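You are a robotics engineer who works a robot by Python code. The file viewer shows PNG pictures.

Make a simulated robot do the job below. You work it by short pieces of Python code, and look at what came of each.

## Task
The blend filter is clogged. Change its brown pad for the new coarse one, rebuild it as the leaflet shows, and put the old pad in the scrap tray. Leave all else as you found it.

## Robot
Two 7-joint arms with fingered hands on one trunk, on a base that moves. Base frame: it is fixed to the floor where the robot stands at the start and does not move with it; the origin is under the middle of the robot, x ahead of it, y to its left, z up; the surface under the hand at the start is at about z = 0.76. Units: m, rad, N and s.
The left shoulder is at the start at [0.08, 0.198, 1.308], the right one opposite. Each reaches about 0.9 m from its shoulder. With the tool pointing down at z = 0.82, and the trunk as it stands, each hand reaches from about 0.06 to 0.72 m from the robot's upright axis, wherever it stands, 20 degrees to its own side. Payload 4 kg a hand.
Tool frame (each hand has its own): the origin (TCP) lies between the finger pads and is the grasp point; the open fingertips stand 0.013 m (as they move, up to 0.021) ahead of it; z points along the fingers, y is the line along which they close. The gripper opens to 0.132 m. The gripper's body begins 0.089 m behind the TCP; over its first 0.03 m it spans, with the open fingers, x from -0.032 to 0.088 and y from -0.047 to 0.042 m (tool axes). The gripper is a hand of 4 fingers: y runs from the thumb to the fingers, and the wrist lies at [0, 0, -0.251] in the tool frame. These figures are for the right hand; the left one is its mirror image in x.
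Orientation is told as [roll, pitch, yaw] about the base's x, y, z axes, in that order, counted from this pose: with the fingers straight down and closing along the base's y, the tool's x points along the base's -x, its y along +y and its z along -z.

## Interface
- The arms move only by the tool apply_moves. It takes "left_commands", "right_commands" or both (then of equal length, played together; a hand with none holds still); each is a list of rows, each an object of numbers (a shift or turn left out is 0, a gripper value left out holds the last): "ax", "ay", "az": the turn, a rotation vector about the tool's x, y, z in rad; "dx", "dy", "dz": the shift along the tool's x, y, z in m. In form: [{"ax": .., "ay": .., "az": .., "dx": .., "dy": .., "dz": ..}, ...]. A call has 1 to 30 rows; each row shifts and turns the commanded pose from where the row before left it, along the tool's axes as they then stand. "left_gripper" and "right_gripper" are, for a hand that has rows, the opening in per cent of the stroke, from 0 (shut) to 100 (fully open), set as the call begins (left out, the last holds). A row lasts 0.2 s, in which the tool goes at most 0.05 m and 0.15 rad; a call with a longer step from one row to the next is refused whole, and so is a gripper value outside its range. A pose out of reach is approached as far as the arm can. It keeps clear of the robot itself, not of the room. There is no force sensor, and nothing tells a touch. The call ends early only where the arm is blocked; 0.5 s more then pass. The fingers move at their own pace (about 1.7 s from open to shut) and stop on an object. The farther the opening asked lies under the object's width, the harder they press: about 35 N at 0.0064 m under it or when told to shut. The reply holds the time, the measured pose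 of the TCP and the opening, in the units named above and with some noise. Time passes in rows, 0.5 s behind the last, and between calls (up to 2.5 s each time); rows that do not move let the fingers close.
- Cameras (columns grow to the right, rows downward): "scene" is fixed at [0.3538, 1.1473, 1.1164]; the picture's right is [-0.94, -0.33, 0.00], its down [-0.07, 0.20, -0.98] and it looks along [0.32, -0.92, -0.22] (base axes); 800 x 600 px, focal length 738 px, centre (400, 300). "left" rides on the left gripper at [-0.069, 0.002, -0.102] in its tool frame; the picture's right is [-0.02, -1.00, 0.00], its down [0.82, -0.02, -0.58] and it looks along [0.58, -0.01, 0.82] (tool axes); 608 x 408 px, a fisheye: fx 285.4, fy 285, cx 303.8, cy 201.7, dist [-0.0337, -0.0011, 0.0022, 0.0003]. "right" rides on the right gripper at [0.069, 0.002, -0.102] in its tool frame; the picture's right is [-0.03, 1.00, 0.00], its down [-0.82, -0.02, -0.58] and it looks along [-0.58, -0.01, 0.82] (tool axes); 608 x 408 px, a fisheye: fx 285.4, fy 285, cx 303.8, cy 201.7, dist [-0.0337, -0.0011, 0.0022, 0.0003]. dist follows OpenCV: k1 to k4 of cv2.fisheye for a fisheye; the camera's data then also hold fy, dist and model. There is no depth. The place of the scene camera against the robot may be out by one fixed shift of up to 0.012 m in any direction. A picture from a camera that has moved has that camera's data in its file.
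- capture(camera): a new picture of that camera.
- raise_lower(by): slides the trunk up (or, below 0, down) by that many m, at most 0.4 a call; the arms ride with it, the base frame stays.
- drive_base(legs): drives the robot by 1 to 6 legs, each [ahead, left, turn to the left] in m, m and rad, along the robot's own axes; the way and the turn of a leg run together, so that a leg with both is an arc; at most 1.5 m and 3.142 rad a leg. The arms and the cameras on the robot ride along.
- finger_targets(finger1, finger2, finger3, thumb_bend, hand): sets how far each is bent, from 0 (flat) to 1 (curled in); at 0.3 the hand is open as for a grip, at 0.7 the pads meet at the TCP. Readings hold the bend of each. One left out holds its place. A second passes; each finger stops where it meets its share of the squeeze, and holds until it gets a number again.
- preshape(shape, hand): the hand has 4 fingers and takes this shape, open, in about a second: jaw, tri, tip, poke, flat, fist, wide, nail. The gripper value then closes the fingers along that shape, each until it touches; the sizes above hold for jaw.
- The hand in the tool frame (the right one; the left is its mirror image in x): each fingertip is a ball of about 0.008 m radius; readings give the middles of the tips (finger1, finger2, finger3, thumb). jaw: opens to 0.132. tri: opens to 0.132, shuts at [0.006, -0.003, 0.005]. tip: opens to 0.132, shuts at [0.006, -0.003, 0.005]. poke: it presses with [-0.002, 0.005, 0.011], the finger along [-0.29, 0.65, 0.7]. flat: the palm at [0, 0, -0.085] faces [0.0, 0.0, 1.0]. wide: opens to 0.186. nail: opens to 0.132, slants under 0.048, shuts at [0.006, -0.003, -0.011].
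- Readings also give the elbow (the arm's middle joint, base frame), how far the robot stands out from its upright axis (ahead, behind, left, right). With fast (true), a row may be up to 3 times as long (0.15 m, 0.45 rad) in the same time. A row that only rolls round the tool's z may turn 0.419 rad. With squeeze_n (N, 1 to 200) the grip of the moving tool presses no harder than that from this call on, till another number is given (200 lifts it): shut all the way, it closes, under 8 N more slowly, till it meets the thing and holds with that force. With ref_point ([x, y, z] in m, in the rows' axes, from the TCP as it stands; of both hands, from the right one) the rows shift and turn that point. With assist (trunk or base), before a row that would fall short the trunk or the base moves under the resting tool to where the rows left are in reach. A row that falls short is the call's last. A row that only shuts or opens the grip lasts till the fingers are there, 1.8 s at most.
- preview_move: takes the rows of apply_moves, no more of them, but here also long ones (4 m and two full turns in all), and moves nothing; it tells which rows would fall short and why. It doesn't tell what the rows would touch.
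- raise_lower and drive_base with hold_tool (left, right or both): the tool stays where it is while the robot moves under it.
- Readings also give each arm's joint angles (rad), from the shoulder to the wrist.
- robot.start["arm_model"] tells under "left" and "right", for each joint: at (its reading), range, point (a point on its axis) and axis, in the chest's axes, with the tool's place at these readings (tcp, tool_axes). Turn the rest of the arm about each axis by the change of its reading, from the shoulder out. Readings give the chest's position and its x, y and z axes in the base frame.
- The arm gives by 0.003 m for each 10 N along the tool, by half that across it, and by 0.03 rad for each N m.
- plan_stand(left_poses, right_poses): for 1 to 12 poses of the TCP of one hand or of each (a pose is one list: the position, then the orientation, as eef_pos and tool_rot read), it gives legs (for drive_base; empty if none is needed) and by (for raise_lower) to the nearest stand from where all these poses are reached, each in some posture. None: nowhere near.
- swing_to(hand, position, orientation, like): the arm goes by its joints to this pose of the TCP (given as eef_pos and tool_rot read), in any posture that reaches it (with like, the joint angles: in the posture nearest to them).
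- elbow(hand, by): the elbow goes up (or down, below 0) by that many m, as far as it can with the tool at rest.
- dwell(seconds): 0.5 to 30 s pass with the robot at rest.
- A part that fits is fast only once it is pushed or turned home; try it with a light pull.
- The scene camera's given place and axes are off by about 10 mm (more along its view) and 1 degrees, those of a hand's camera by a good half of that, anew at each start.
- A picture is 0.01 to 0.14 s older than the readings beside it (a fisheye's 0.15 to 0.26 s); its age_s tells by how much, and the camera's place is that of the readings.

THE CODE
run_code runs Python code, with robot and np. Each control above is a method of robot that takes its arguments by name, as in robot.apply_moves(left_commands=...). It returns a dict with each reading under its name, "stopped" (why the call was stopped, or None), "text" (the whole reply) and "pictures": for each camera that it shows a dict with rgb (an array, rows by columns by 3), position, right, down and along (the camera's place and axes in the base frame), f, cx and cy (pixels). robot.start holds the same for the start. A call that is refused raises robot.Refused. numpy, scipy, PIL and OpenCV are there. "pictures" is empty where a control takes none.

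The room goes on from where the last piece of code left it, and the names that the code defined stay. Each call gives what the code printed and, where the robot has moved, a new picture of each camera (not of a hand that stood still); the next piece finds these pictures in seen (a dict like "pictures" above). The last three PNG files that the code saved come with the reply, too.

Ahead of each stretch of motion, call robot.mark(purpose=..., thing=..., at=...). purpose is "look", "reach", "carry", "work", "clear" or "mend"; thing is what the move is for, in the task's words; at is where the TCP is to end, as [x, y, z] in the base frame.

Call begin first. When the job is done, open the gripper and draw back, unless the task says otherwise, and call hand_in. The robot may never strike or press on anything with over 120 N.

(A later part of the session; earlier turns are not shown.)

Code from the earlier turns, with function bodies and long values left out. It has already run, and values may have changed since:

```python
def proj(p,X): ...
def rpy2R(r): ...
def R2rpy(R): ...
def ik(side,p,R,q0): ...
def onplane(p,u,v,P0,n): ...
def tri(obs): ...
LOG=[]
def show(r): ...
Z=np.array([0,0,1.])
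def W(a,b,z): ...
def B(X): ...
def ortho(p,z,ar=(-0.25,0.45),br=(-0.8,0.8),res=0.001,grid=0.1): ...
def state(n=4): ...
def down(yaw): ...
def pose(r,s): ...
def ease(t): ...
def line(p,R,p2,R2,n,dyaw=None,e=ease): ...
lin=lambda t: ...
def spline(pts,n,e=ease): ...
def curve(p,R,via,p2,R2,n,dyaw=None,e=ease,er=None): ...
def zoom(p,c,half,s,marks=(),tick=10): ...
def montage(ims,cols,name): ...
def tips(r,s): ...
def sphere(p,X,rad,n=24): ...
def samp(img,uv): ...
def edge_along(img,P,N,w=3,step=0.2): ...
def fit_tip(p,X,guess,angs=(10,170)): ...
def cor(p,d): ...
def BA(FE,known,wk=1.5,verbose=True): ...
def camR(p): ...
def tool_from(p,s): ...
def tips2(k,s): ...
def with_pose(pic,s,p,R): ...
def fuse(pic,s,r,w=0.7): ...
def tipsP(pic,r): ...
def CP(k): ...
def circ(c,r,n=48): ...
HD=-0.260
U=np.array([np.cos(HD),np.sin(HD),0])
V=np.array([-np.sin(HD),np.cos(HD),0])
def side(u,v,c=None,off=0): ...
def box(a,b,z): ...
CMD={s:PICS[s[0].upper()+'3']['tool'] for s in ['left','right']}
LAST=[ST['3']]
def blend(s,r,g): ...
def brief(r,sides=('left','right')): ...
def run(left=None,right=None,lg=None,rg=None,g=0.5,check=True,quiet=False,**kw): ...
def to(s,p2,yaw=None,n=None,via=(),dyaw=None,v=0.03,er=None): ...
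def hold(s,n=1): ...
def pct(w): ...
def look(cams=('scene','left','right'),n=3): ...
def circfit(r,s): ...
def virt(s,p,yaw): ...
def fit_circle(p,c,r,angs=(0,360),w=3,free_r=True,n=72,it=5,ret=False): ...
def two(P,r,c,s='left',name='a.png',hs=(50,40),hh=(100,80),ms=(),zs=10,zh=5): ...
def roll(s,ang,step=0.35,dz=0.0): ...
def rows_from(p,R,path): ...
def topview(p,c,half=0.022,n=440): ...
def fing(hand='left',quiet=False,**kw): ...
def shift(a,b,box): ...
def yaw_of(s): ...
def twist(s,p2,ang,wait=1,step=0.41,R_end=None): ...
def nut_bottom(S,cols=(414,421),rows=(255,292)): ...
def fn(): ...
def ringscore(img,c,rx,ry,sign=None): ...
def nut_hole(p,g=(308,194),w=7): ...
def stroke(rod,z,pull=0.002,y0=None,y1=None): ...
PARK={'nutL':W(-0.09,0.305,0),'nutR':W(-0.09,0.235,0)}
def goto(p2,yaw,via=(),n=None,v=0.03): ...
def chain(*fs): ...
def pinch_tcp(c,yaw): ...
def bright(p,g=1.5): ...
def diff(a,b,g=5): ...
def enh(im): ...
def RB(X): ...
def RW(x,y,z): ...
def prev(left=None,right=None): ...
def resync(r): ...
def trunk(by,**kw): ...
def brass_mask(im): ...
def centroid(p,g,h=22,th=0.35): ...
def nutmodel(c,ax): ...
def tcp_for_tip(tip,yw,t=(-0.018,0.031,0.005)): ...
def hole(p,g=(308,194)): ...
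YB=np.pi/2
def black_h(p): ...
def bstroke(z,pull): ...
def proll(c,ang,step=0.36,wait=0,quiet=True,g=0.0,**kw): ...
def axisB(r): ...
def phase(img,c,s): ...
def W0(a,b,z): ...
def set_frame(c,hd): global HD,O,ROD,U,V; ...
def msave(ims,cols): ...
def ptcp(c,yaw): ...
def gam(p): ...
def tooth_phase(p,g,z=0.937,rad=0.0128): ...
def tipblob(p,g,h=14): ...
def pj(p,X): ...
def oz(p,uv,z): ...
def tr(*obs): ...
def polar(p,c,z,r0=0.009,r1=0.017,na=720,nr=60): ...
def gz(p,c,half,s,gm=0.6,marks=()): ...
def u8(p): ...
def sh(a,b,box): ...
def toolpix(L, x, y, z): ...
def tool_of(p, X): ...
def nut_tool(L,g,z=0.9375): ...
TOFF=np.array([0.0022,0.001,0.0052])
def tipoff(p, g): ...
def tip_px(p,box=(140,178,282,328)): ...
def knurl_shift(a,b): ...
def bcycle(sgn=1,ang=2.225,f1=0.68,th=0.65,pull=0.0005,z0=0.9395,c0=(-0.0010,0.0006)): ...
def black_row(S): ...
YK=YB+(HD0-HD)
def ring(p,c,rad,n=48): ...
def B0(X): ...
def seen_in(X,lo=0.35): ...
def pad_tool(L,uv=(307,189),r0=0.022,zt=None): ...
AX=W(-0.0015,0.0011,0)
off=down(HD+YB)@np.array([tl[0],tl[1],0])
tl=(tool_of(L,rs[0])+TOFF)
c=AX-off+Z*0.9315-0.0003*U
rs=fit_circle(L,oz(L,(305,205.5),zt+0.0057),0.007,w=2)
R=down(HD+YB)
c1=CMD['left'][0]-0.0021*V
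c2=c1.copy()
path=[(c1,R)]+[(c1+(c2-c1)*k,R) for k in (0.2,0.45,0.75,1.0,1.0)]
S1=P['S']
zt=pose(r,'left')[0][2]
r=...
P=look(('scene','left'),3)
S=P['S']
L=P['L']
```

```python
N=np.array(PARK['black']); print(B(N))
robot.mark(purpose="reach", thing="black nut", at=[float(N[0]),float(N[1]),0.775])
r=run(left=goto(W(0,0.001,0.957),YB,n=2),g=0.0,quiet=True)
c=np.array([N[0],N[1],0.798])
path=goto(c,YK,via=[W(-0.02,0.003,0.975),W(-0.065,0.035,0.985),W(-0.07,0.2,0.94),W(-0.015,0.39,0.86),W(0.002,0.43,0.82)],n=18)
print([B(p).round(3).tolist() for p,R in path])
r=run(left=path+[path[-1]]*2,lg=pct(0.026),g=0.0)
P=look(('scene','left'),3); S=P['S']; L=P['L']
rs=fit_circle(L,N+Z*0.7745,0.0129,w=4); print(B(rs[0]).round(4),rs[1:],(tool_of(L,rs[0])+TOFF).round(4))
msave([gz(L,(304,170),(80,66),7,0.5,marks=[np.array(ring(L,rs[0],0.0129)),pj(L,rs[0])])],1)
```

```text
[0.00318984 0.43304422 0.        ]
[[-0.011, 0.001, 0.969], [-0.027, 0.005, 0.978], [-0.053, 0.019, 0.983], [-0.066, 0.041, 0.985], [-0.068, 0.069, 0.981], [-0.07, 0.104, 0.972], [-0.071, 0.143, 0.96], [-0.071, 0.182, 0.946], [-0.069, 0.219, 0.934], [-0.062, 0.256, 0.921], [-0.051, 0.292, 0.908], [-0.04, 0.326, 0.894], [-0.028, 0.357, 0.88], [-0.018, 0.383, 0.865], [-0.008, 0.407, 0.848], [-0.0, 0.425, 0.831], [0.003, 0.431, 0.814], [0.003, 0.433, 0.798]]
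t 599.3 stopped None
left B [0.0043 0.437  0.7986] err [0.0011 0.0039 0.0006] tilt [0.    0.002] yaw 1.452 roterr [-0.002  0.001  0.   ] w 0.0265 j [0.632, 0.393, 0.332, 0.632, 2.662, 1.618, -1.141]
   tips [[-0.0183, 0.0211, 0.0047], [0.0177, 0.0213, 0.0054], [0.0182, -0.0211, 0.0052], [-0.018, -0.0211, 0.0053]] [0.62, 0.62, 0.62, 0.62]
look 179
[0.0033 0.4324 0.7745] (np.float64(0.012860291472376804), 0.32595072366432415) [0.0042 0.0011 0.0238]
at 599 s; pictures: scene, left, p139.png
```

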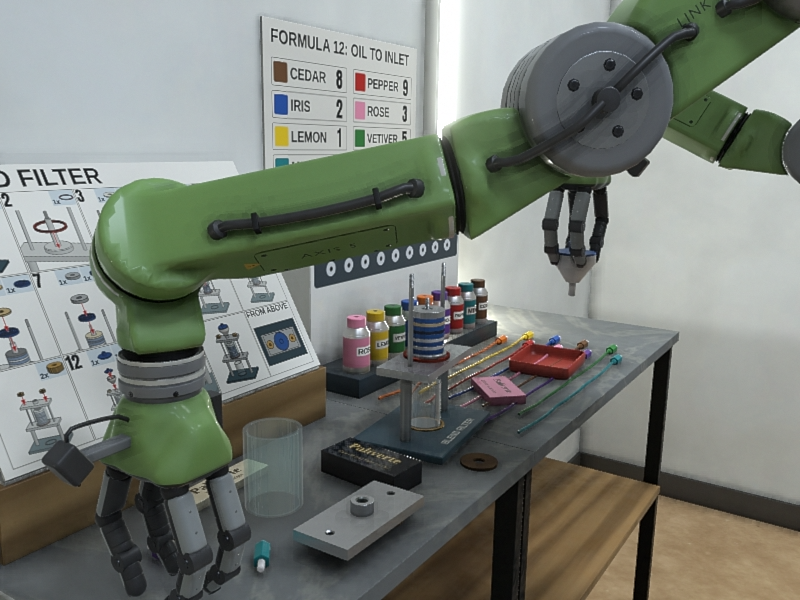

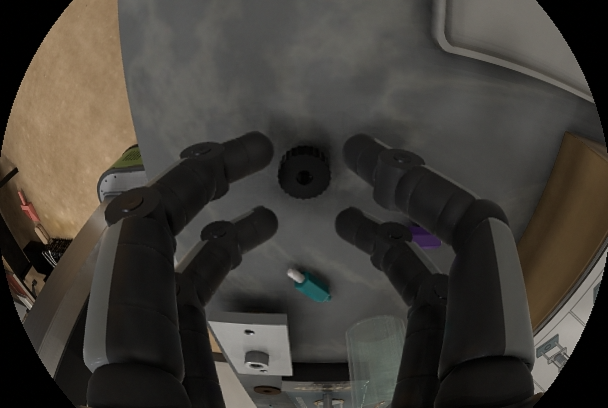

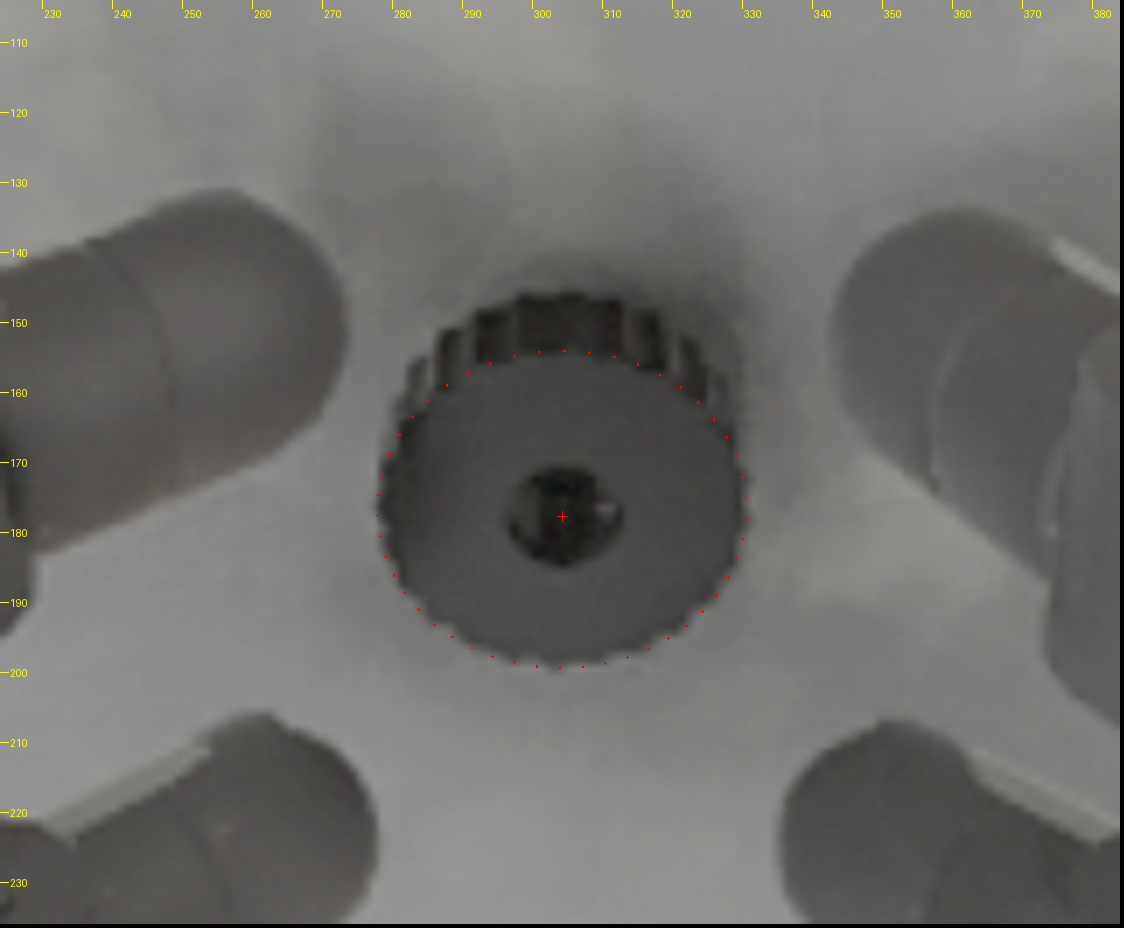

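```python
p,Rm=pose(LAST[0],'left'); tl=tool_of(L,rs[0])+TOFF
c=CMD['left'][0]+0.85*(Rm@np.array([tl[0],tl[1],0])); c[2]=0.7755
path=goto(c,YK,n=4)
r=run(left=path+[path[-1]]*2,g=0.0)
P=look(('left',),3); L=P['L']
rs=fit_circle(L,rs[0],0.0129,w=4); tl=tool_of(L,rs[0])+TOFF; print(B(rs[0]).round(4),rs[1:],tl.round(4))
msave([gz(L,(304,190),(80,66),6,0.5,marks=[np.array(ring(L,rs[0],0.0129)),pj(L,rs[0])])],1)
```

```text
t 600.6 stopped None
left B [0.0028 0.4321 0.7763] err [0.001  0.0025 0.0008] tilt [0.    0.002] yaw 1.452 roterr [-0.002  0.001  0.   ] w 0.0265 j [0.627, 0.442, 0.253, 0.586, 2.7, 1.522, -1.098]
   tips [[-0.0183, 0.0211, 0.0047], [0.0177, 0.0213, 0.0054], [0.0182, -0.0211, 0.0052], [-0.018, -0.0211, 0.0053]] [0.62, 0.62, 0.62, 0.62]
look 180
[0.0032 0.4333 0.7745] (np.float64(0.0127908272013644), 0.49231302086684015) [-0.0013 -0.      0.0014]
at 601 s; pictures: scene, left, p140.png
```

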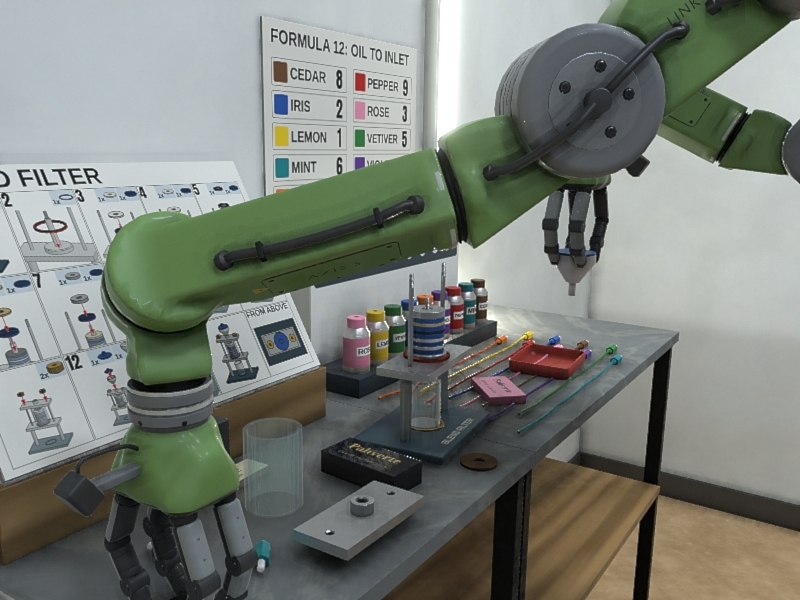

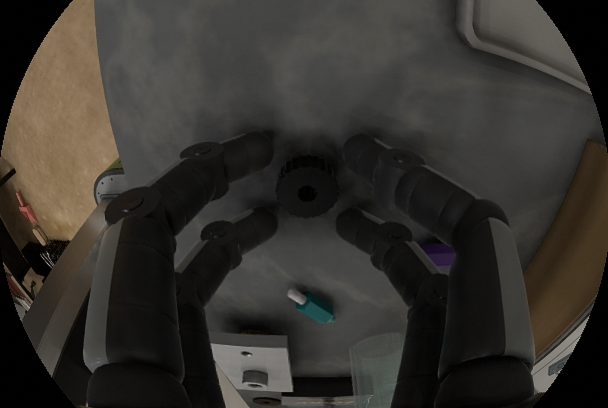

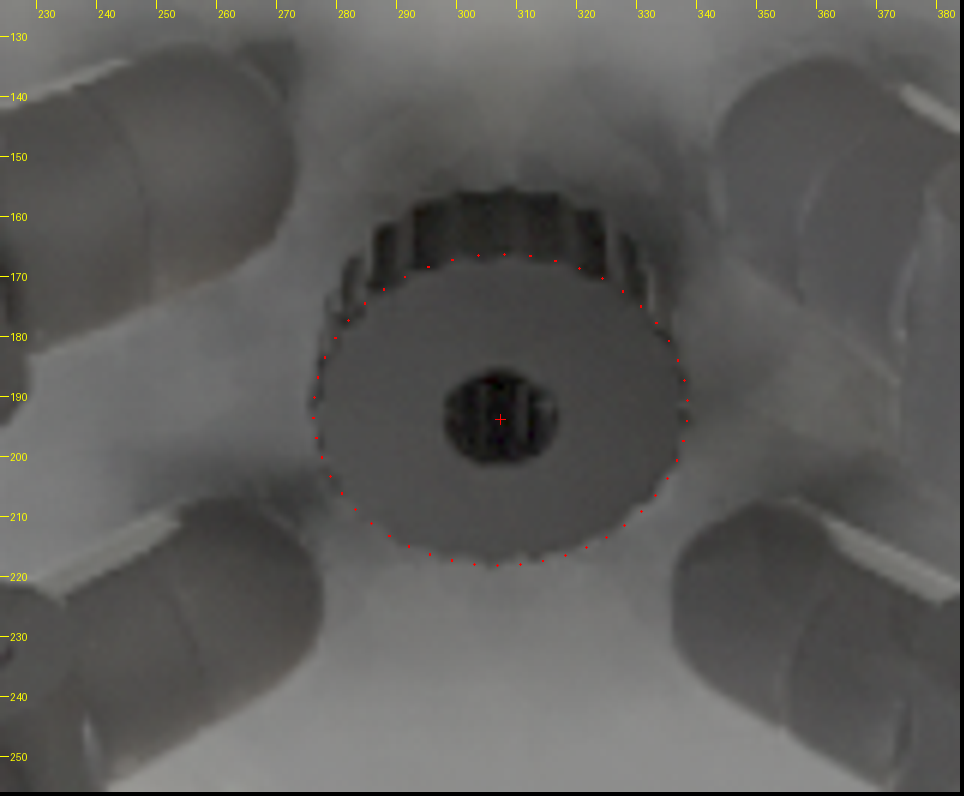

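```python
r=run(left=hold('left',1),lg=0,squeeze_n=25,g=0.0)
robot.mark(purpose="carry", thing="black nut", at=[float(v) for v in AX+Z*0.942])
c=CMD['left'][0]+Z*0.025
path=goto(c,YK,n=3)
r=run(left=path+[path[-1]],g=0.0)
P=look(('scene','left'),3); S=P['S']; L=P['L']
zt=pose(r,'left')[0][2]
rs=fit_circle(L,oz(L,(307,195),zt-0.0015),0.0129,w=4); tl=tool_of(L,rs[0])+TOFF; print(B(rs[0]).round(4),rs[1:],tl.round(4))
msave([gz(S,pj(S,c),(50,40),10,0.6),gz(L,(304,190),(80,66),6,0.5,marks=[np.array(ring(L,rs[0],0.0129)),pj(L,rs[0])])],2)
```

```text
t 602.1 stopped None
left B [0.0024 0.4321 0.776 ] err [0.0006 0.0024 0.0005] tilt [0.    0.002] yaw 1.452 roterr [-0.002  0.001  0.   ] w 0.0 j [0.627, 0.442, 0.253, 0.586, 2.7, 1.522, -1.098]
   tips [[-0.0181, 0.0035, 0.0031], [0.0184, 0.0031, 0.0033], [0.0171, -0.0026, 0.0022], [-0.0182, -0.0032, 0.0043]] [0.73, 0.72, 0.73, 0.72]
t 603.4 stopped None
left B [0.0022 0.4326 0.8017] err [0.0004 0.003  0.0012] tilt [0.    0.002] yaw 1.452 roterr [-0.002  0.001  0.   ] w 0.0 j [0.625, 0.358, 0.342, 0.702, 2.637, 1.677, -1.161]
   tips [[-0.0181, 0.0035, 0.0031], [0.0185, 0.0033, 0.0036], [0.0171, -0.0026, 0.0022], [-0.0192, -0.0029, 0.0037]] [0.73, 0.72, 0.73, 0.71]
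look 181
[0.0006 0.4318 0.8002] (np.float64(0.011564826192961297), 0.6676827830460127) [0.0007 0.0016 0.0011]
at 603 s; pictures: scene, left
```

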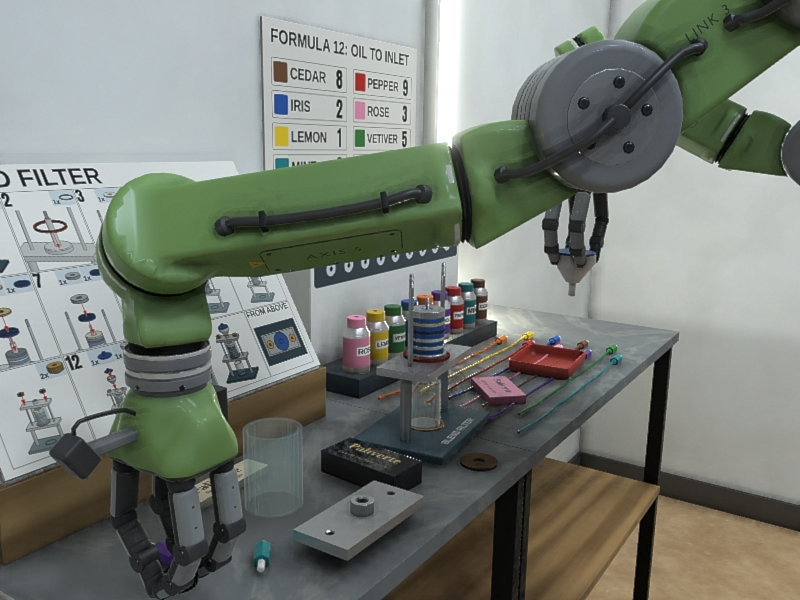

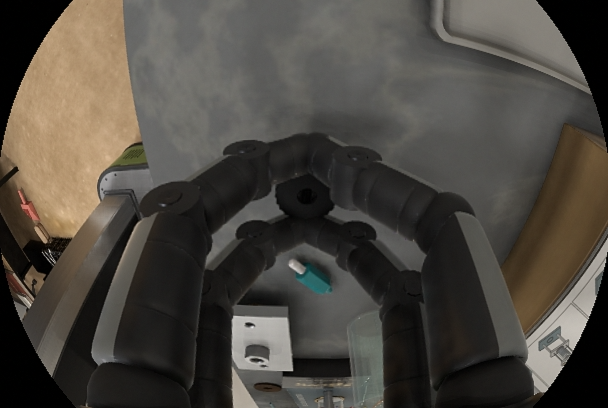

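View /workdir/runs/start0/p141.png

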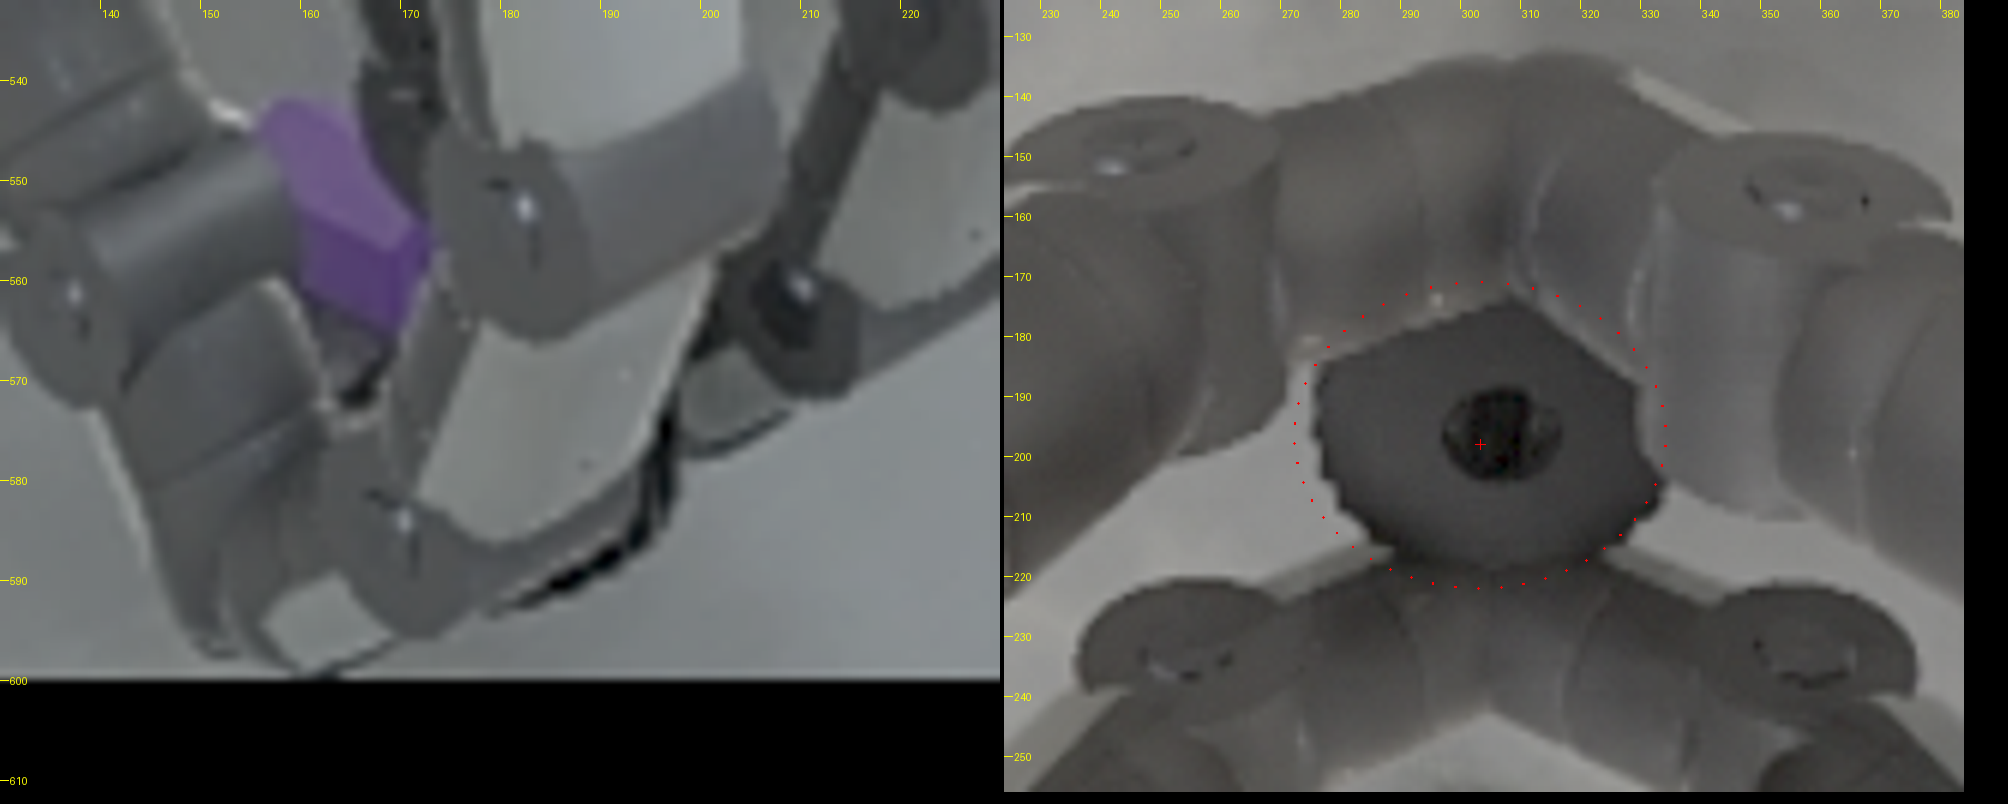

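```python
for r in LOG:
    p,Rm=pose(r,'left'); b=B(p)
    if np.hypot(b[0],b[1])<0.035 and 0.925<b[2]<0.96 and 300<r['t']<515:
        t_=np.array(r['left_fingertips']); y=(R2rpy(Rm)[2]-HD+np.pi)%(2*np.pi)-np.pi
        print(r['t'],b.round(4),round(y-YB,2),np.abs(t_[:,1]).round(3),r['stopped'])
```

```text
300.9 [-0.01   -0.0069  0.9389] -0.94 [0.016 0.016 0.016 0.016] None
303.0 [-0.0101 -0.0083  0.9389] 0.71 [0.002 0.005 0.    0.004] None
304.3 [-0.0093 -0.0089  0.9377] 0.7 [0.028 0.052 0.046 0.029] None
308.2 [-0.0265 -0.013   0.9399] -1.34 [0.029 0.074 0.074 0.029] None
309.6 [-0.0252 -0.016   0.9382] -1.34 [0.025 0.074 0.074 0.01 ] None
313.5 [ 0.0067 -0.0153  0.9403] 1.11 [0.012 0.074 0.074 0.018] None
323.3 [0.0122 0.0041 0.9423] -1.24 [0.074 0.03  0.03  0.075] None
324.0 [0.0113 0.0017 0.9388] -1.24 [0.074 0.03  0.03  0.075] None
325.3 [0.0121 0.0028 0.9403] -1.24 [0.074 0.018 0.018 0.078] None
327.6 [-0.0026  0.0119  0.9397] -0.06 [0.074 0.016 0.018 0.078] None
329.7 [-0.0156  0.0042  0.9418] 1.11 [0.074 0.014 0.014 0.078] None
331.0 [-0.0207  0.0055  0.939 ] 1.12 [0.074 0.03  0.03  0.075] None
333.8 [0.005  0.0179 0.9395] -0.2 [0.074 0.03  0.03  0.075] None
334.7 [0.0039 0.0165 0.9389] -0.2 [0.074 0.03  0.03  0.075] None
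336.7 [0.0038 0.0165 0.9384] -0.2 [0.074 0.018 0.017 0.076] None
338.4 [-0.0024  0.0129  0.9383] 0.19 [0.074 0.018 0.017 0.076] None
340.2 [0.0015 0.012  0.9396] -0.19 [0.074 0.018 0.017 0.076] None
343.1 [0.0019 0.0151 0.94  ] -0.15 [0.028 0.028 0.028 0.028] None
343.8 [0.004  0.018  0.9377] -0.15 [0.028 0.028 0.028 0.028] None
346.6 [0.0025 0.0189 0.9362] -0.15 [0.006 0.018 0.017 0.002] None
348.3 [0.0004 0.0205 0.9378] -0.01 [0.006 0.018 0.017 0.002] None
348.9 [-0.0008  0.0211  0.9372] -0.01 [0.006 0.018 0.017 0.002] None
350.0 [-0.0016  0.0195  0.9409] -0.01 [0.006 0.017 0.018 0.002] None
351.1 [-0.0006  0.0181  0.9409] -0.01 [0.006 0.017 0.017 0.002] None
352.2 [-0.0006  0.022   0.9396] -0.01 [0.006 0.019 0.017 0.002] None
355.0 [ 0.     -0.0009  0.9383] -0.3 [0.024 0.024 0.023 0.024] None
357.8 [-0.0004 -0.0005  0.9381] -0.3 [0.007 0.006 0.004 0.003] None
359.5 [-0.0014 -0.0002  0.9407] 0.09 [0.006 0.004 0.002 0.   ] None
361.2 [-0.0009  0.0009  0.9422] 0.61 [0.006 0.005 0.001 0.001] None
362.5 [-0.0008  0.0006  0.9415] 0.61 [0.016 0.017 0.015 0.016] None
364.7 [0.0013 0.0181 0.9569] -0.18 [0.016 0.017 0.015 0.016] None
366.5 [0.0014 0.0187 0.9491] -0.18 [0.016 0.017 0.015 0.016] None
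368.2 [0.0033 0.0197 0.9493] -0.18 [0.016 0.017 0.014 0.016] None
369.5 [0.0019 0.0192 0.9477] -0.18 [0.016 0.017 0.015 0.016] None
371.0 [-0.0036  0.0182  0.9392] -0.03 [0.016 0.015 0.025 0.016] None
372.5 [0.0004 0.0193 0.9576] -0.1 [0.019 0.019 0.019 0.019] None
374.8 [-0.0002  0.0191  0.9542] -0.1 [0.01  0.01  0.012 0.011] None
377.1 [0.0009 0.019  0.9513] -0.1 [0.01  0.011 0.009 0.011] None
378.4 [-0.0031  0.0167  0.9517] 0.04 [0.01  0.008 0.009 0.011] None
379.3 [-0.0003  0.0178  0.9516] -0.1 [0.01  0.009 0.009 0.011] None
380.8 [-0.0004  0.0196  0.9582] -0.1 [0.01  0.014 0.012 0.011] None
383.3 [-0.005  -0.0179  0.9398] -0.18 [0.026 0.026 0.026 0.026] None
384.9 [-0.0048 -0.0161  0.9371] -0.19 [0.018 0.004 0.006 0.018] None
386.4 [ 0.0032 -0.0155  0.9369] 0.21 [0.018 0.004 0.006 0.017] None
387.6 [ 0.0032 -0.0155  0.9368] 0.21 [0.018 0.061 0.063 0.017] None
390.2 [ 0.0145 -0.0062  0.9371] 1.13 [0.018 0.062 0.063 0.017] None
392.1 [ 0.0146 -0.0072  0.9384] 1.13 [0.025 0.075 0.074 0.025] None
394.4 [-0.0174 -0.0076  0.9389] -1.1 [0.025 0.075 0.074 0.025] None
395.7 [-0.0149 -0.0115  0.9423] -1.1 [0.024 0.075 0.074 0.012] None
399.3 [ 0.0166 -0.005   0.9408] 1.13 [0.018 0.075 0.074 0.012] None
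400.5 [ 0.0145 -0.0068  0.9384] 1.13 [0.026 0.075 0.074 0.025] None
402.8 [-0.0173 -0.0077  0.9382] -1.1 [0.024 0.075 0.074 0.025] None
403.9 [-0.0154 -0.0073  0.9409] -1.1 [0.019 0.075 0.074 0.016] None
407.5 [ 0.0138 -0.0063  0.94  ] 1.12 [0.019 0.075 0.074 0.016] None
408.5 [ 0.0147 -0.0076  0.9407] 1.12 [0.025 0.075 0.074 0.025] None
410.7 [-0.0175 -0.0069  0.9406] -1.1 [0.025 0.075 0.074 0.025] None
411.8 [-0.017  -0.0084  0.9403] -1.1 [0.018 0.075 0.074 0.017] None
415.4 [ 0.0149 -0.0062  0.9419] 1.13 [0.018 0.075 0.074 0.016] None
416.4 [ 0.0159 -0.0063  0.9421] 1.13 [0.024 0.075 0.074 0.025] None
418.6 [-0.0167 -0.0071  0.9416] -1.1 [0.024 0.075 0.074 0.023] None
419.7 [-0.0158 -0.008   0.9427] -1.1 [0.019 0.075 0.074 0.017] None
423.4 [ 0.014  -0.0044  0.9427] 1.13 [0.02  0.075 0.074 0.016] None
424.5 [ 0.0145 -0.0056  0.9426] 1.13 [0.024 0.075 0.074 0.025] None
427.0 [-0.0173 -0.007   0.9403] -1.1 [0.024 0.075 0.074 0.025] None
428.0 [-0.0158 -0.0075  0.9418] -1.1 [0.019 0.075 0.074 0.017] None
431.8 [ 0.0151 -0.0056  0.9415] 1.13 [0.019 0.075 0.074 0.017] None
432.9 [ 0.0146 -0.007   0.9429] 1.13 [0.023 0.075 0.074 0.025] None
435.1 [-0.0171 -0.0077  0.9418] -1.1 [0.024 0.075 0.074 0.025] None
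436.2 [-0.0158 -0.008   0.9429] -1.1 [0.019 0.075 0.074 0.017] None
439.8 [ 0.0143 -0.0062  0.9442] 1.12 [0.019 0.075 0.074 0.017] None
440.9 [ 0.0148 -0.0072  0.9432] 1.12 [0.024 0.075 0.074 0.025] None
443.2 [-0.0172 -0.0075  0.9432] -1.1 [0.024 0.075 0.074 0.025] None
444.4 [-0.0149 -0.0075  0.9438] -1.1 [0.019 0.075 0.074 0.016] None
448.0 [ 0.0139 -0.0046  0.9439] 1.11 [0.019 0.075 0.074 0.016] None
449.0 [ 0.0152 -0.006   0.9434] 1.12 [0.024 0.075 0.074 0.025] None
451.2 [-0.0163 -0.0066  0.9429] -1.1 [0.024 0.075 0.074 0.023] None
452.3 [-0.0161 -0.0068  0.9432] -1.1 [0.018 0.075 0.074 0.018] None
455.8 [ 0.0151 -0.0052  0.9433] 1.13 [0.018 0.075 0.074 0.017] None
456.7 [ 0.015  -0.0068  0.9437] 1.12 [0.024 0.075 0.074 0.025] None
458.9 [-0.0167 -0.0069  0.9417] -1.1 [0.024 0.075 0.074 0.025] None
460.1 [-0.0159 -0.0082  0.9444] -1.1 [0.019 0.075 0.074 0.017] None
463.7 [ 0.0149 -0.0059  0.9445] 1.12 [0.019 0.075 0.074 0.016] None
464.7 [ 0.0156 -0.0073  0.944 ] 1.12 [0.024 0.075 0.074 0.025] None
466.8 [-0.0172 -0.0073  0.9432] -1.11 [0.024 0.075 0.074 0.024] None
468.1 [-0.0163 -0.0086  0.9439] -1.1 [0.019 0.075 0.074 0.017] None
471.7 [ 0.0157 -0.005   0.9461] 1.12 [0.019 0.075 0.074 0.017] None
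472.7 [ 0.0154 -0.007   0.9461] 1.12 [0.024 0.075 0.074 0.025] None
474.9 [-0.0179 -0.0067  0.9442] -1.11 [0.024 0.075 0.074 0.025] None
476.1 [-0.017  -0.0081  0.9462] -1.1 [0.019 0.075 0.074 0.018] None
479.7 [ 0.0157 -0.0071  0.9459] 1.12 [0.019 0.075 0.074 0.016] None
480.6 [ 0.0148 -0.0068  0.947 ] 1.12 [0.025 0.075 0.074 0.025] None
482.8 [-0.0178 -0.0074  0.9443] -1.11 [0.024 0.075 0.074 0.024] None
484.0 [-0.0158 -0.0082  0.9449] -1.1 [0.019 0.075 0.074 0.017] None
487.5 [ 0.0149 -0.0063  0.9479] 1.12 [0.021 0.075 0.074 0.015] None
488.4 [ 0.013  -0.0088  0.9448] 0.87 [0.021 0.075 0.074 0.015] None
489.4 [ 0.0124 -0.0107  0.9444] 0.87 [0.025 0.075 0.074 0.025] None
491.1 [-0.0012  0.0001  0.9446] 0.04 [0.025 0.075 0.074 0.025] None
492.6 [-0.001   0.0007  0.9409] 0.04 [0.02  0.03  0.029 0.02 ] None
494.1 [-0.0013 -0.0002  0.9427] 0.04 [0.007 0.008 0.009 0.007] None
511.4 [-0.0033 -0.0007  0.9426] -0.0 [0.028 0.028 0.029 0.03 ] None
at 603 s; pictures: none, as the robot has not moved
```

```python
Xs=[B(oz(CP(k),uv,0.9366)) for k,uv in [('L169',(305,211)),('L170',(302.4,230.5)),('L171',(302.5,231.7)),('L176',(305,209.4)),('L178',(304.3,220))]]
print(np.round(Xs,4)); m=np.mean(Xs,0); AX=W(m[0],m[1],0); print(m)
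L=CP('L181'); hl=tool_of(L,oz(L,(307,196.3),0.8017-0.001))+TOFF; print(hl)
Y1=YB+0.72
off=down(HD+Y1)@np.array([hl[0],hl[1],0])
c=AX-off+Z*0.9585
path=goto(c,Y1,via=[W(-0.005,0.41,0.86),W(-0.05,0.24,0.95),W(-0.04,0.08,1.005),W(-0.008,0.008,1.005),AX-off+Z*0.982],n=21)
print([B(p).round(3).tolist() for p,R in path])
r=run(left=path+[path[-1]]*2,g=0.0)
P=look(('scene','left'),3); S=P['S']; L=P['L']
p,Rm=pose(r,'left'); print('hole',B(p+Rm@hl).round(4))
msave([gz(S,pj(S,W(0,0,0.945)),(40,40),10),gz(L,(304,170),(100,100),4,0.6,marks=[np.array(ring(L,AX+Z*0.922,0.022))])],2)
```

```text
[[-0.0018  0.0008  0.9366]
 [-0.0025 -0.0004  0.9366]
 [-0.0015  0.0009  0.9366]
 [-0.0014 -0.0003  0.9366]
 [-0.0014  0.0008  0.9366]]
[-0.00168773  0.00039285  0.9366    ]
[-0.00061549  0.00015458  0.00062573]
[[0.001, 0.427, 0.814], [-0.001, 0.422, 0.832], [-0.003, 0.415, 0.851], [-0.007, 0.405, 0.867], [-0.013, 0.388, 0.883], [-0.021, 0.366, 0.898], [-0.031, 0.337, 0.912], [-0.04, 0.305, 0.925], [-0.047, 0.271, 0.938], [-0.05, 0.239, 0.95], [-0.05, 0.208, 0.965], [-0.048, 0.176, 0.979], [-0.047, 0.143, 0.992], [-0.044, 0.112, 1.001], [-0.04, 0.082, 1.005], [-0.032, 0.053, 1.005], [-0.019, 0.026, 1.005], [-0.009, 0.009, 1.005], [-0.002, 0.001, 0.989], [-0.001, 0.0, 0.972], [-0.001, 0.0, 0.958]]
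t 609.3 stopped None
left B [-0.0014  0.0023  0.9596] err [-0.0003  0.0023  0.0011] tilt [-0.001 -0.002] yaw 2.294 roterr [0.002 0.    0.003] w 0.0 j [-0.316, 0.152, 0.534, 1.267, 2.11, 2.559, 0.101]
   tips [[-0.0181, 0.0035, 0.0031], [0.0185, 0.0033, 0.0036], [0.0171, -0.0026, 0.0022], [-0.0192, -0.0029, 0.0037]] [0.73, 0.72, 0.73, 0.71]
look 182
hole [-0.002   0.0027  0.959 ]
at 609 s; pictures: scene, left, p142.png
```

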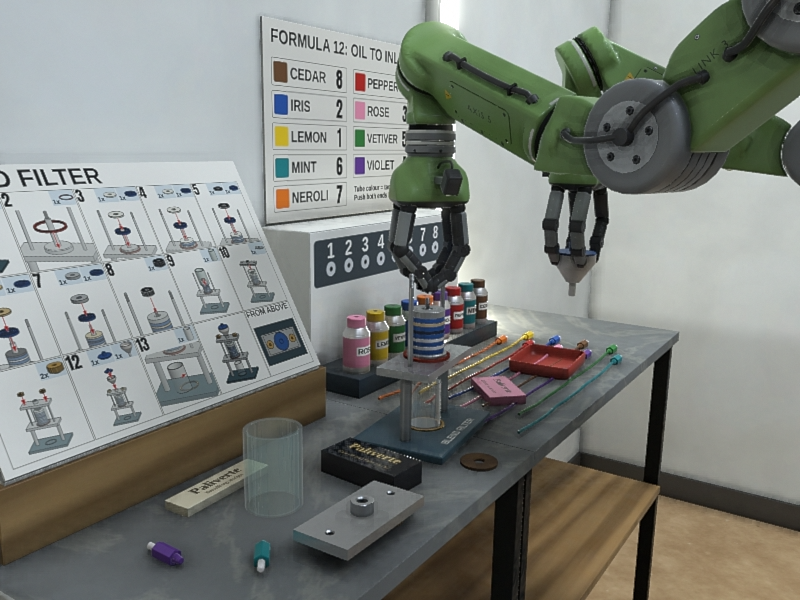

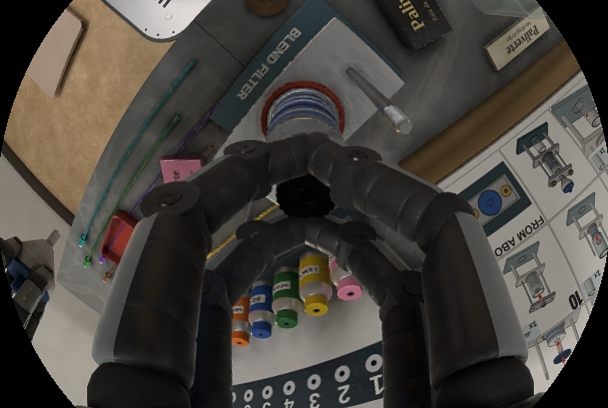

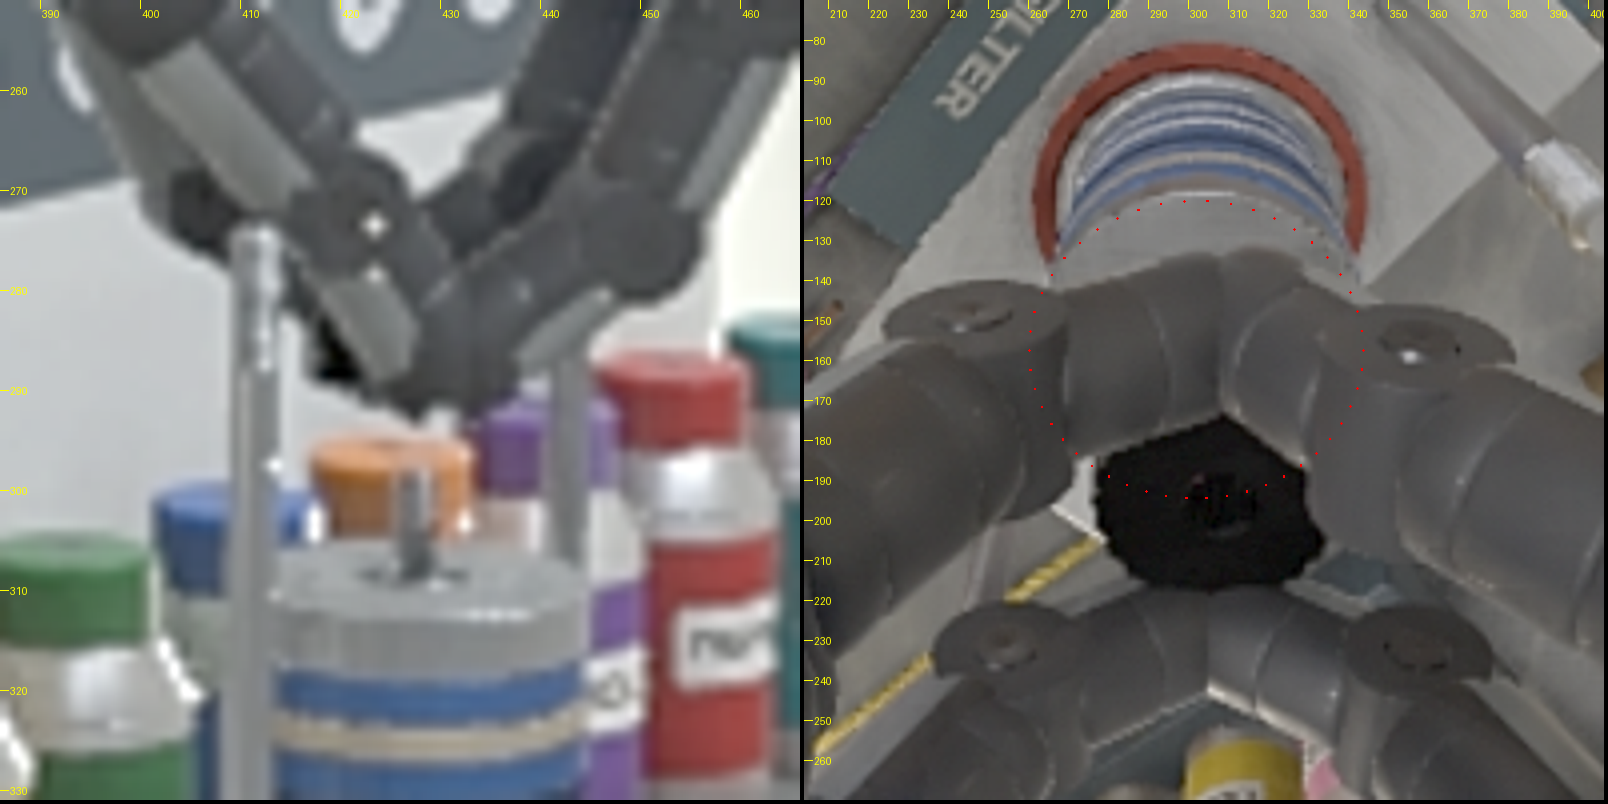

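```python
R=down(HD+Y1)
c1=CMD['left'][0]-0.0021*V+0.0005*U; c1[2]=0.9535
r=run(left=[(c1+Z*0.002,R),(c1,R),(c1,R)],g=0.0,quiet=True)
p,Rm=pose(r,'left'); h=p+Rm@hl; print('hole',B(h).round(4))
e=AX-h; e[2]=0
if np.linalg.norm(e)<0.0016:
    c1=c1+0.6*e; c2=c1.copy(); c2[2]=0.9415
    r=run(left=[(c1+(c2-c1)*k,R) for k in (0.1,0.25,0.45,0.7,0.9,1.0,1.0)],g=0.0)
P=look(('scene','left'),3); S=P['S']; L=P['L']
p,Rm=pose(r,'left'); print('hole',B(p+Rm@hl).round(4),sh(CP('S82'),S,(375,345,470,385)))
msave([gz(S,pj(S,W(0,0,0.935)),(40,40),10),gz(L,(306,195),(50,50),8,0.45,marks=[np.array(ring(L,AX+Z*0.922,0.022))])],2)
```

```text
hole [-0.0006 -0.0012  0.9543]
look 183
hole [-0.0006 -0.0012  0.9543] [0.01 0.12]
at 610 s; pictures: scene, left, p143.png
```

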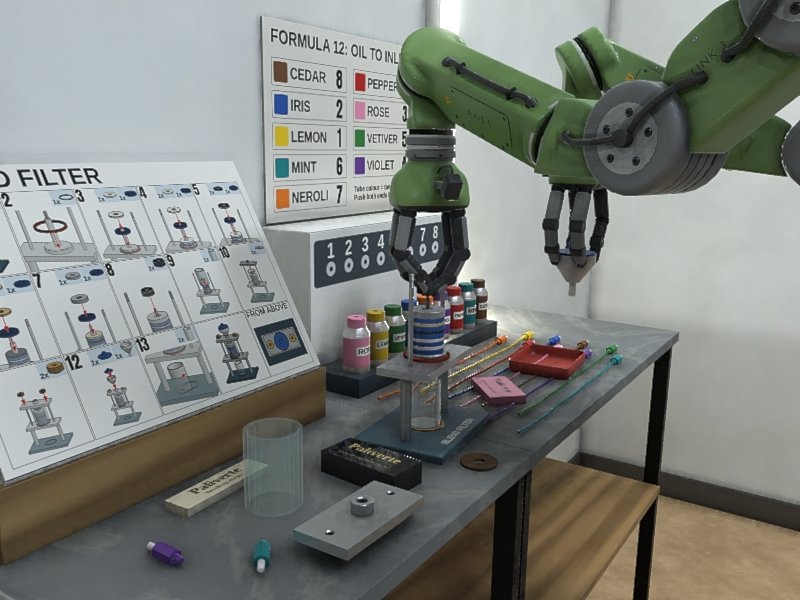

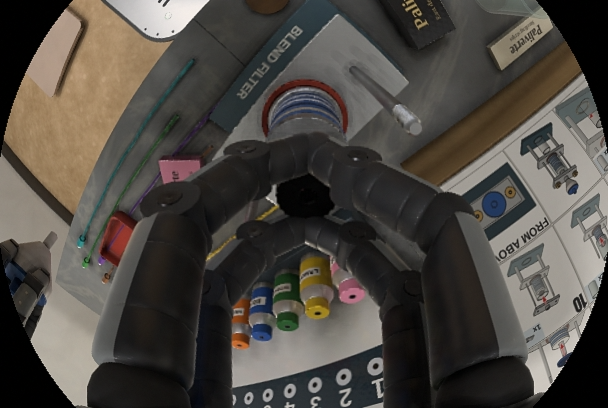

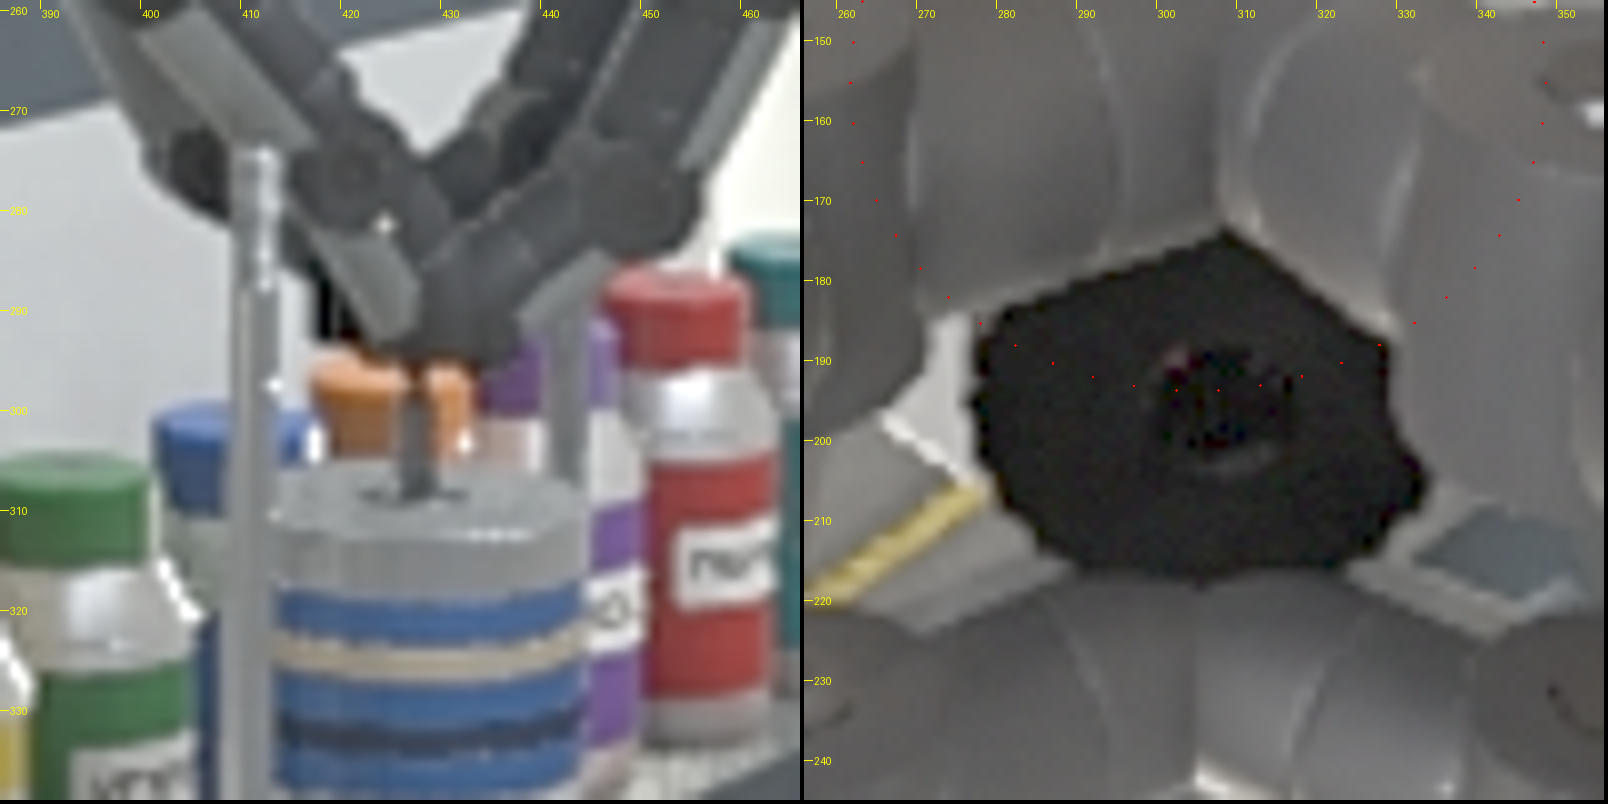

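```python
c1=CMD['left'][0]+0.0011*V-0.0004*U; c1[2]=0.9505
r=run(left=[(c1+Z*0.0015,R),(c1,R),(c1,R)],g=0.0,quiet=True)
p,Rm=pose(r,'left'); h=p+Rm@hl; print('hole',B(h).round(4))
e=AX-h; e[2]=0
if np.linalg.norm(e)<0.0016:
    c1=c1+0.4*e; c2=c1.copy(); c2[2]=0.9415
    r=run(left=[(c1+(c2-c1)*k,R) for k in (0.15,0.35,0.6,0.85,1.0,1.0)],g=0.0)
P=look(('scene','left'),3); S=P['S']; L=P['L']
p,Rm=pose(r,'left'); print('hole',B(p+Rm@hl).round(4),sh(CP('S82'),S,(375,345,470,385)))
msave([gz(S,pj(S,W(0,0,0.935)),(40,40),10),gz(L,(306,195),(50,50),8,0.45,marks=[np.array(ring(L,AX+Z*0.922,0.022))])],2)
```

```text
hole [-0.0008  0.0007  0.9506]
t 612.6 stopped None
left B [-0.0019 -0.0001  0.943 ] err [-0.0005  0.001   0.0015] tilt [-0.003 -0.001] yaw 2.294 roterr [ 0.002 -0.002  0.003] w 0.0 j [-0.319, 0.171, 0.469, 1.276, 2.173, 2.475, 0.168]
   tips [[-0.0181, 0.0035, 0.0031], [0.0181, 0.0042, 0.0034], [0.0171, -0.0026, 0.0022], [-0.0192, -0.0029, 0.0037]] [0.73, 0.72, 0.73, 0.71]
look 184
hole [-0.0024  0.0003  0.9424] [0.03 0.12]
at 613 s; pictures: scene, left, p144.png
```

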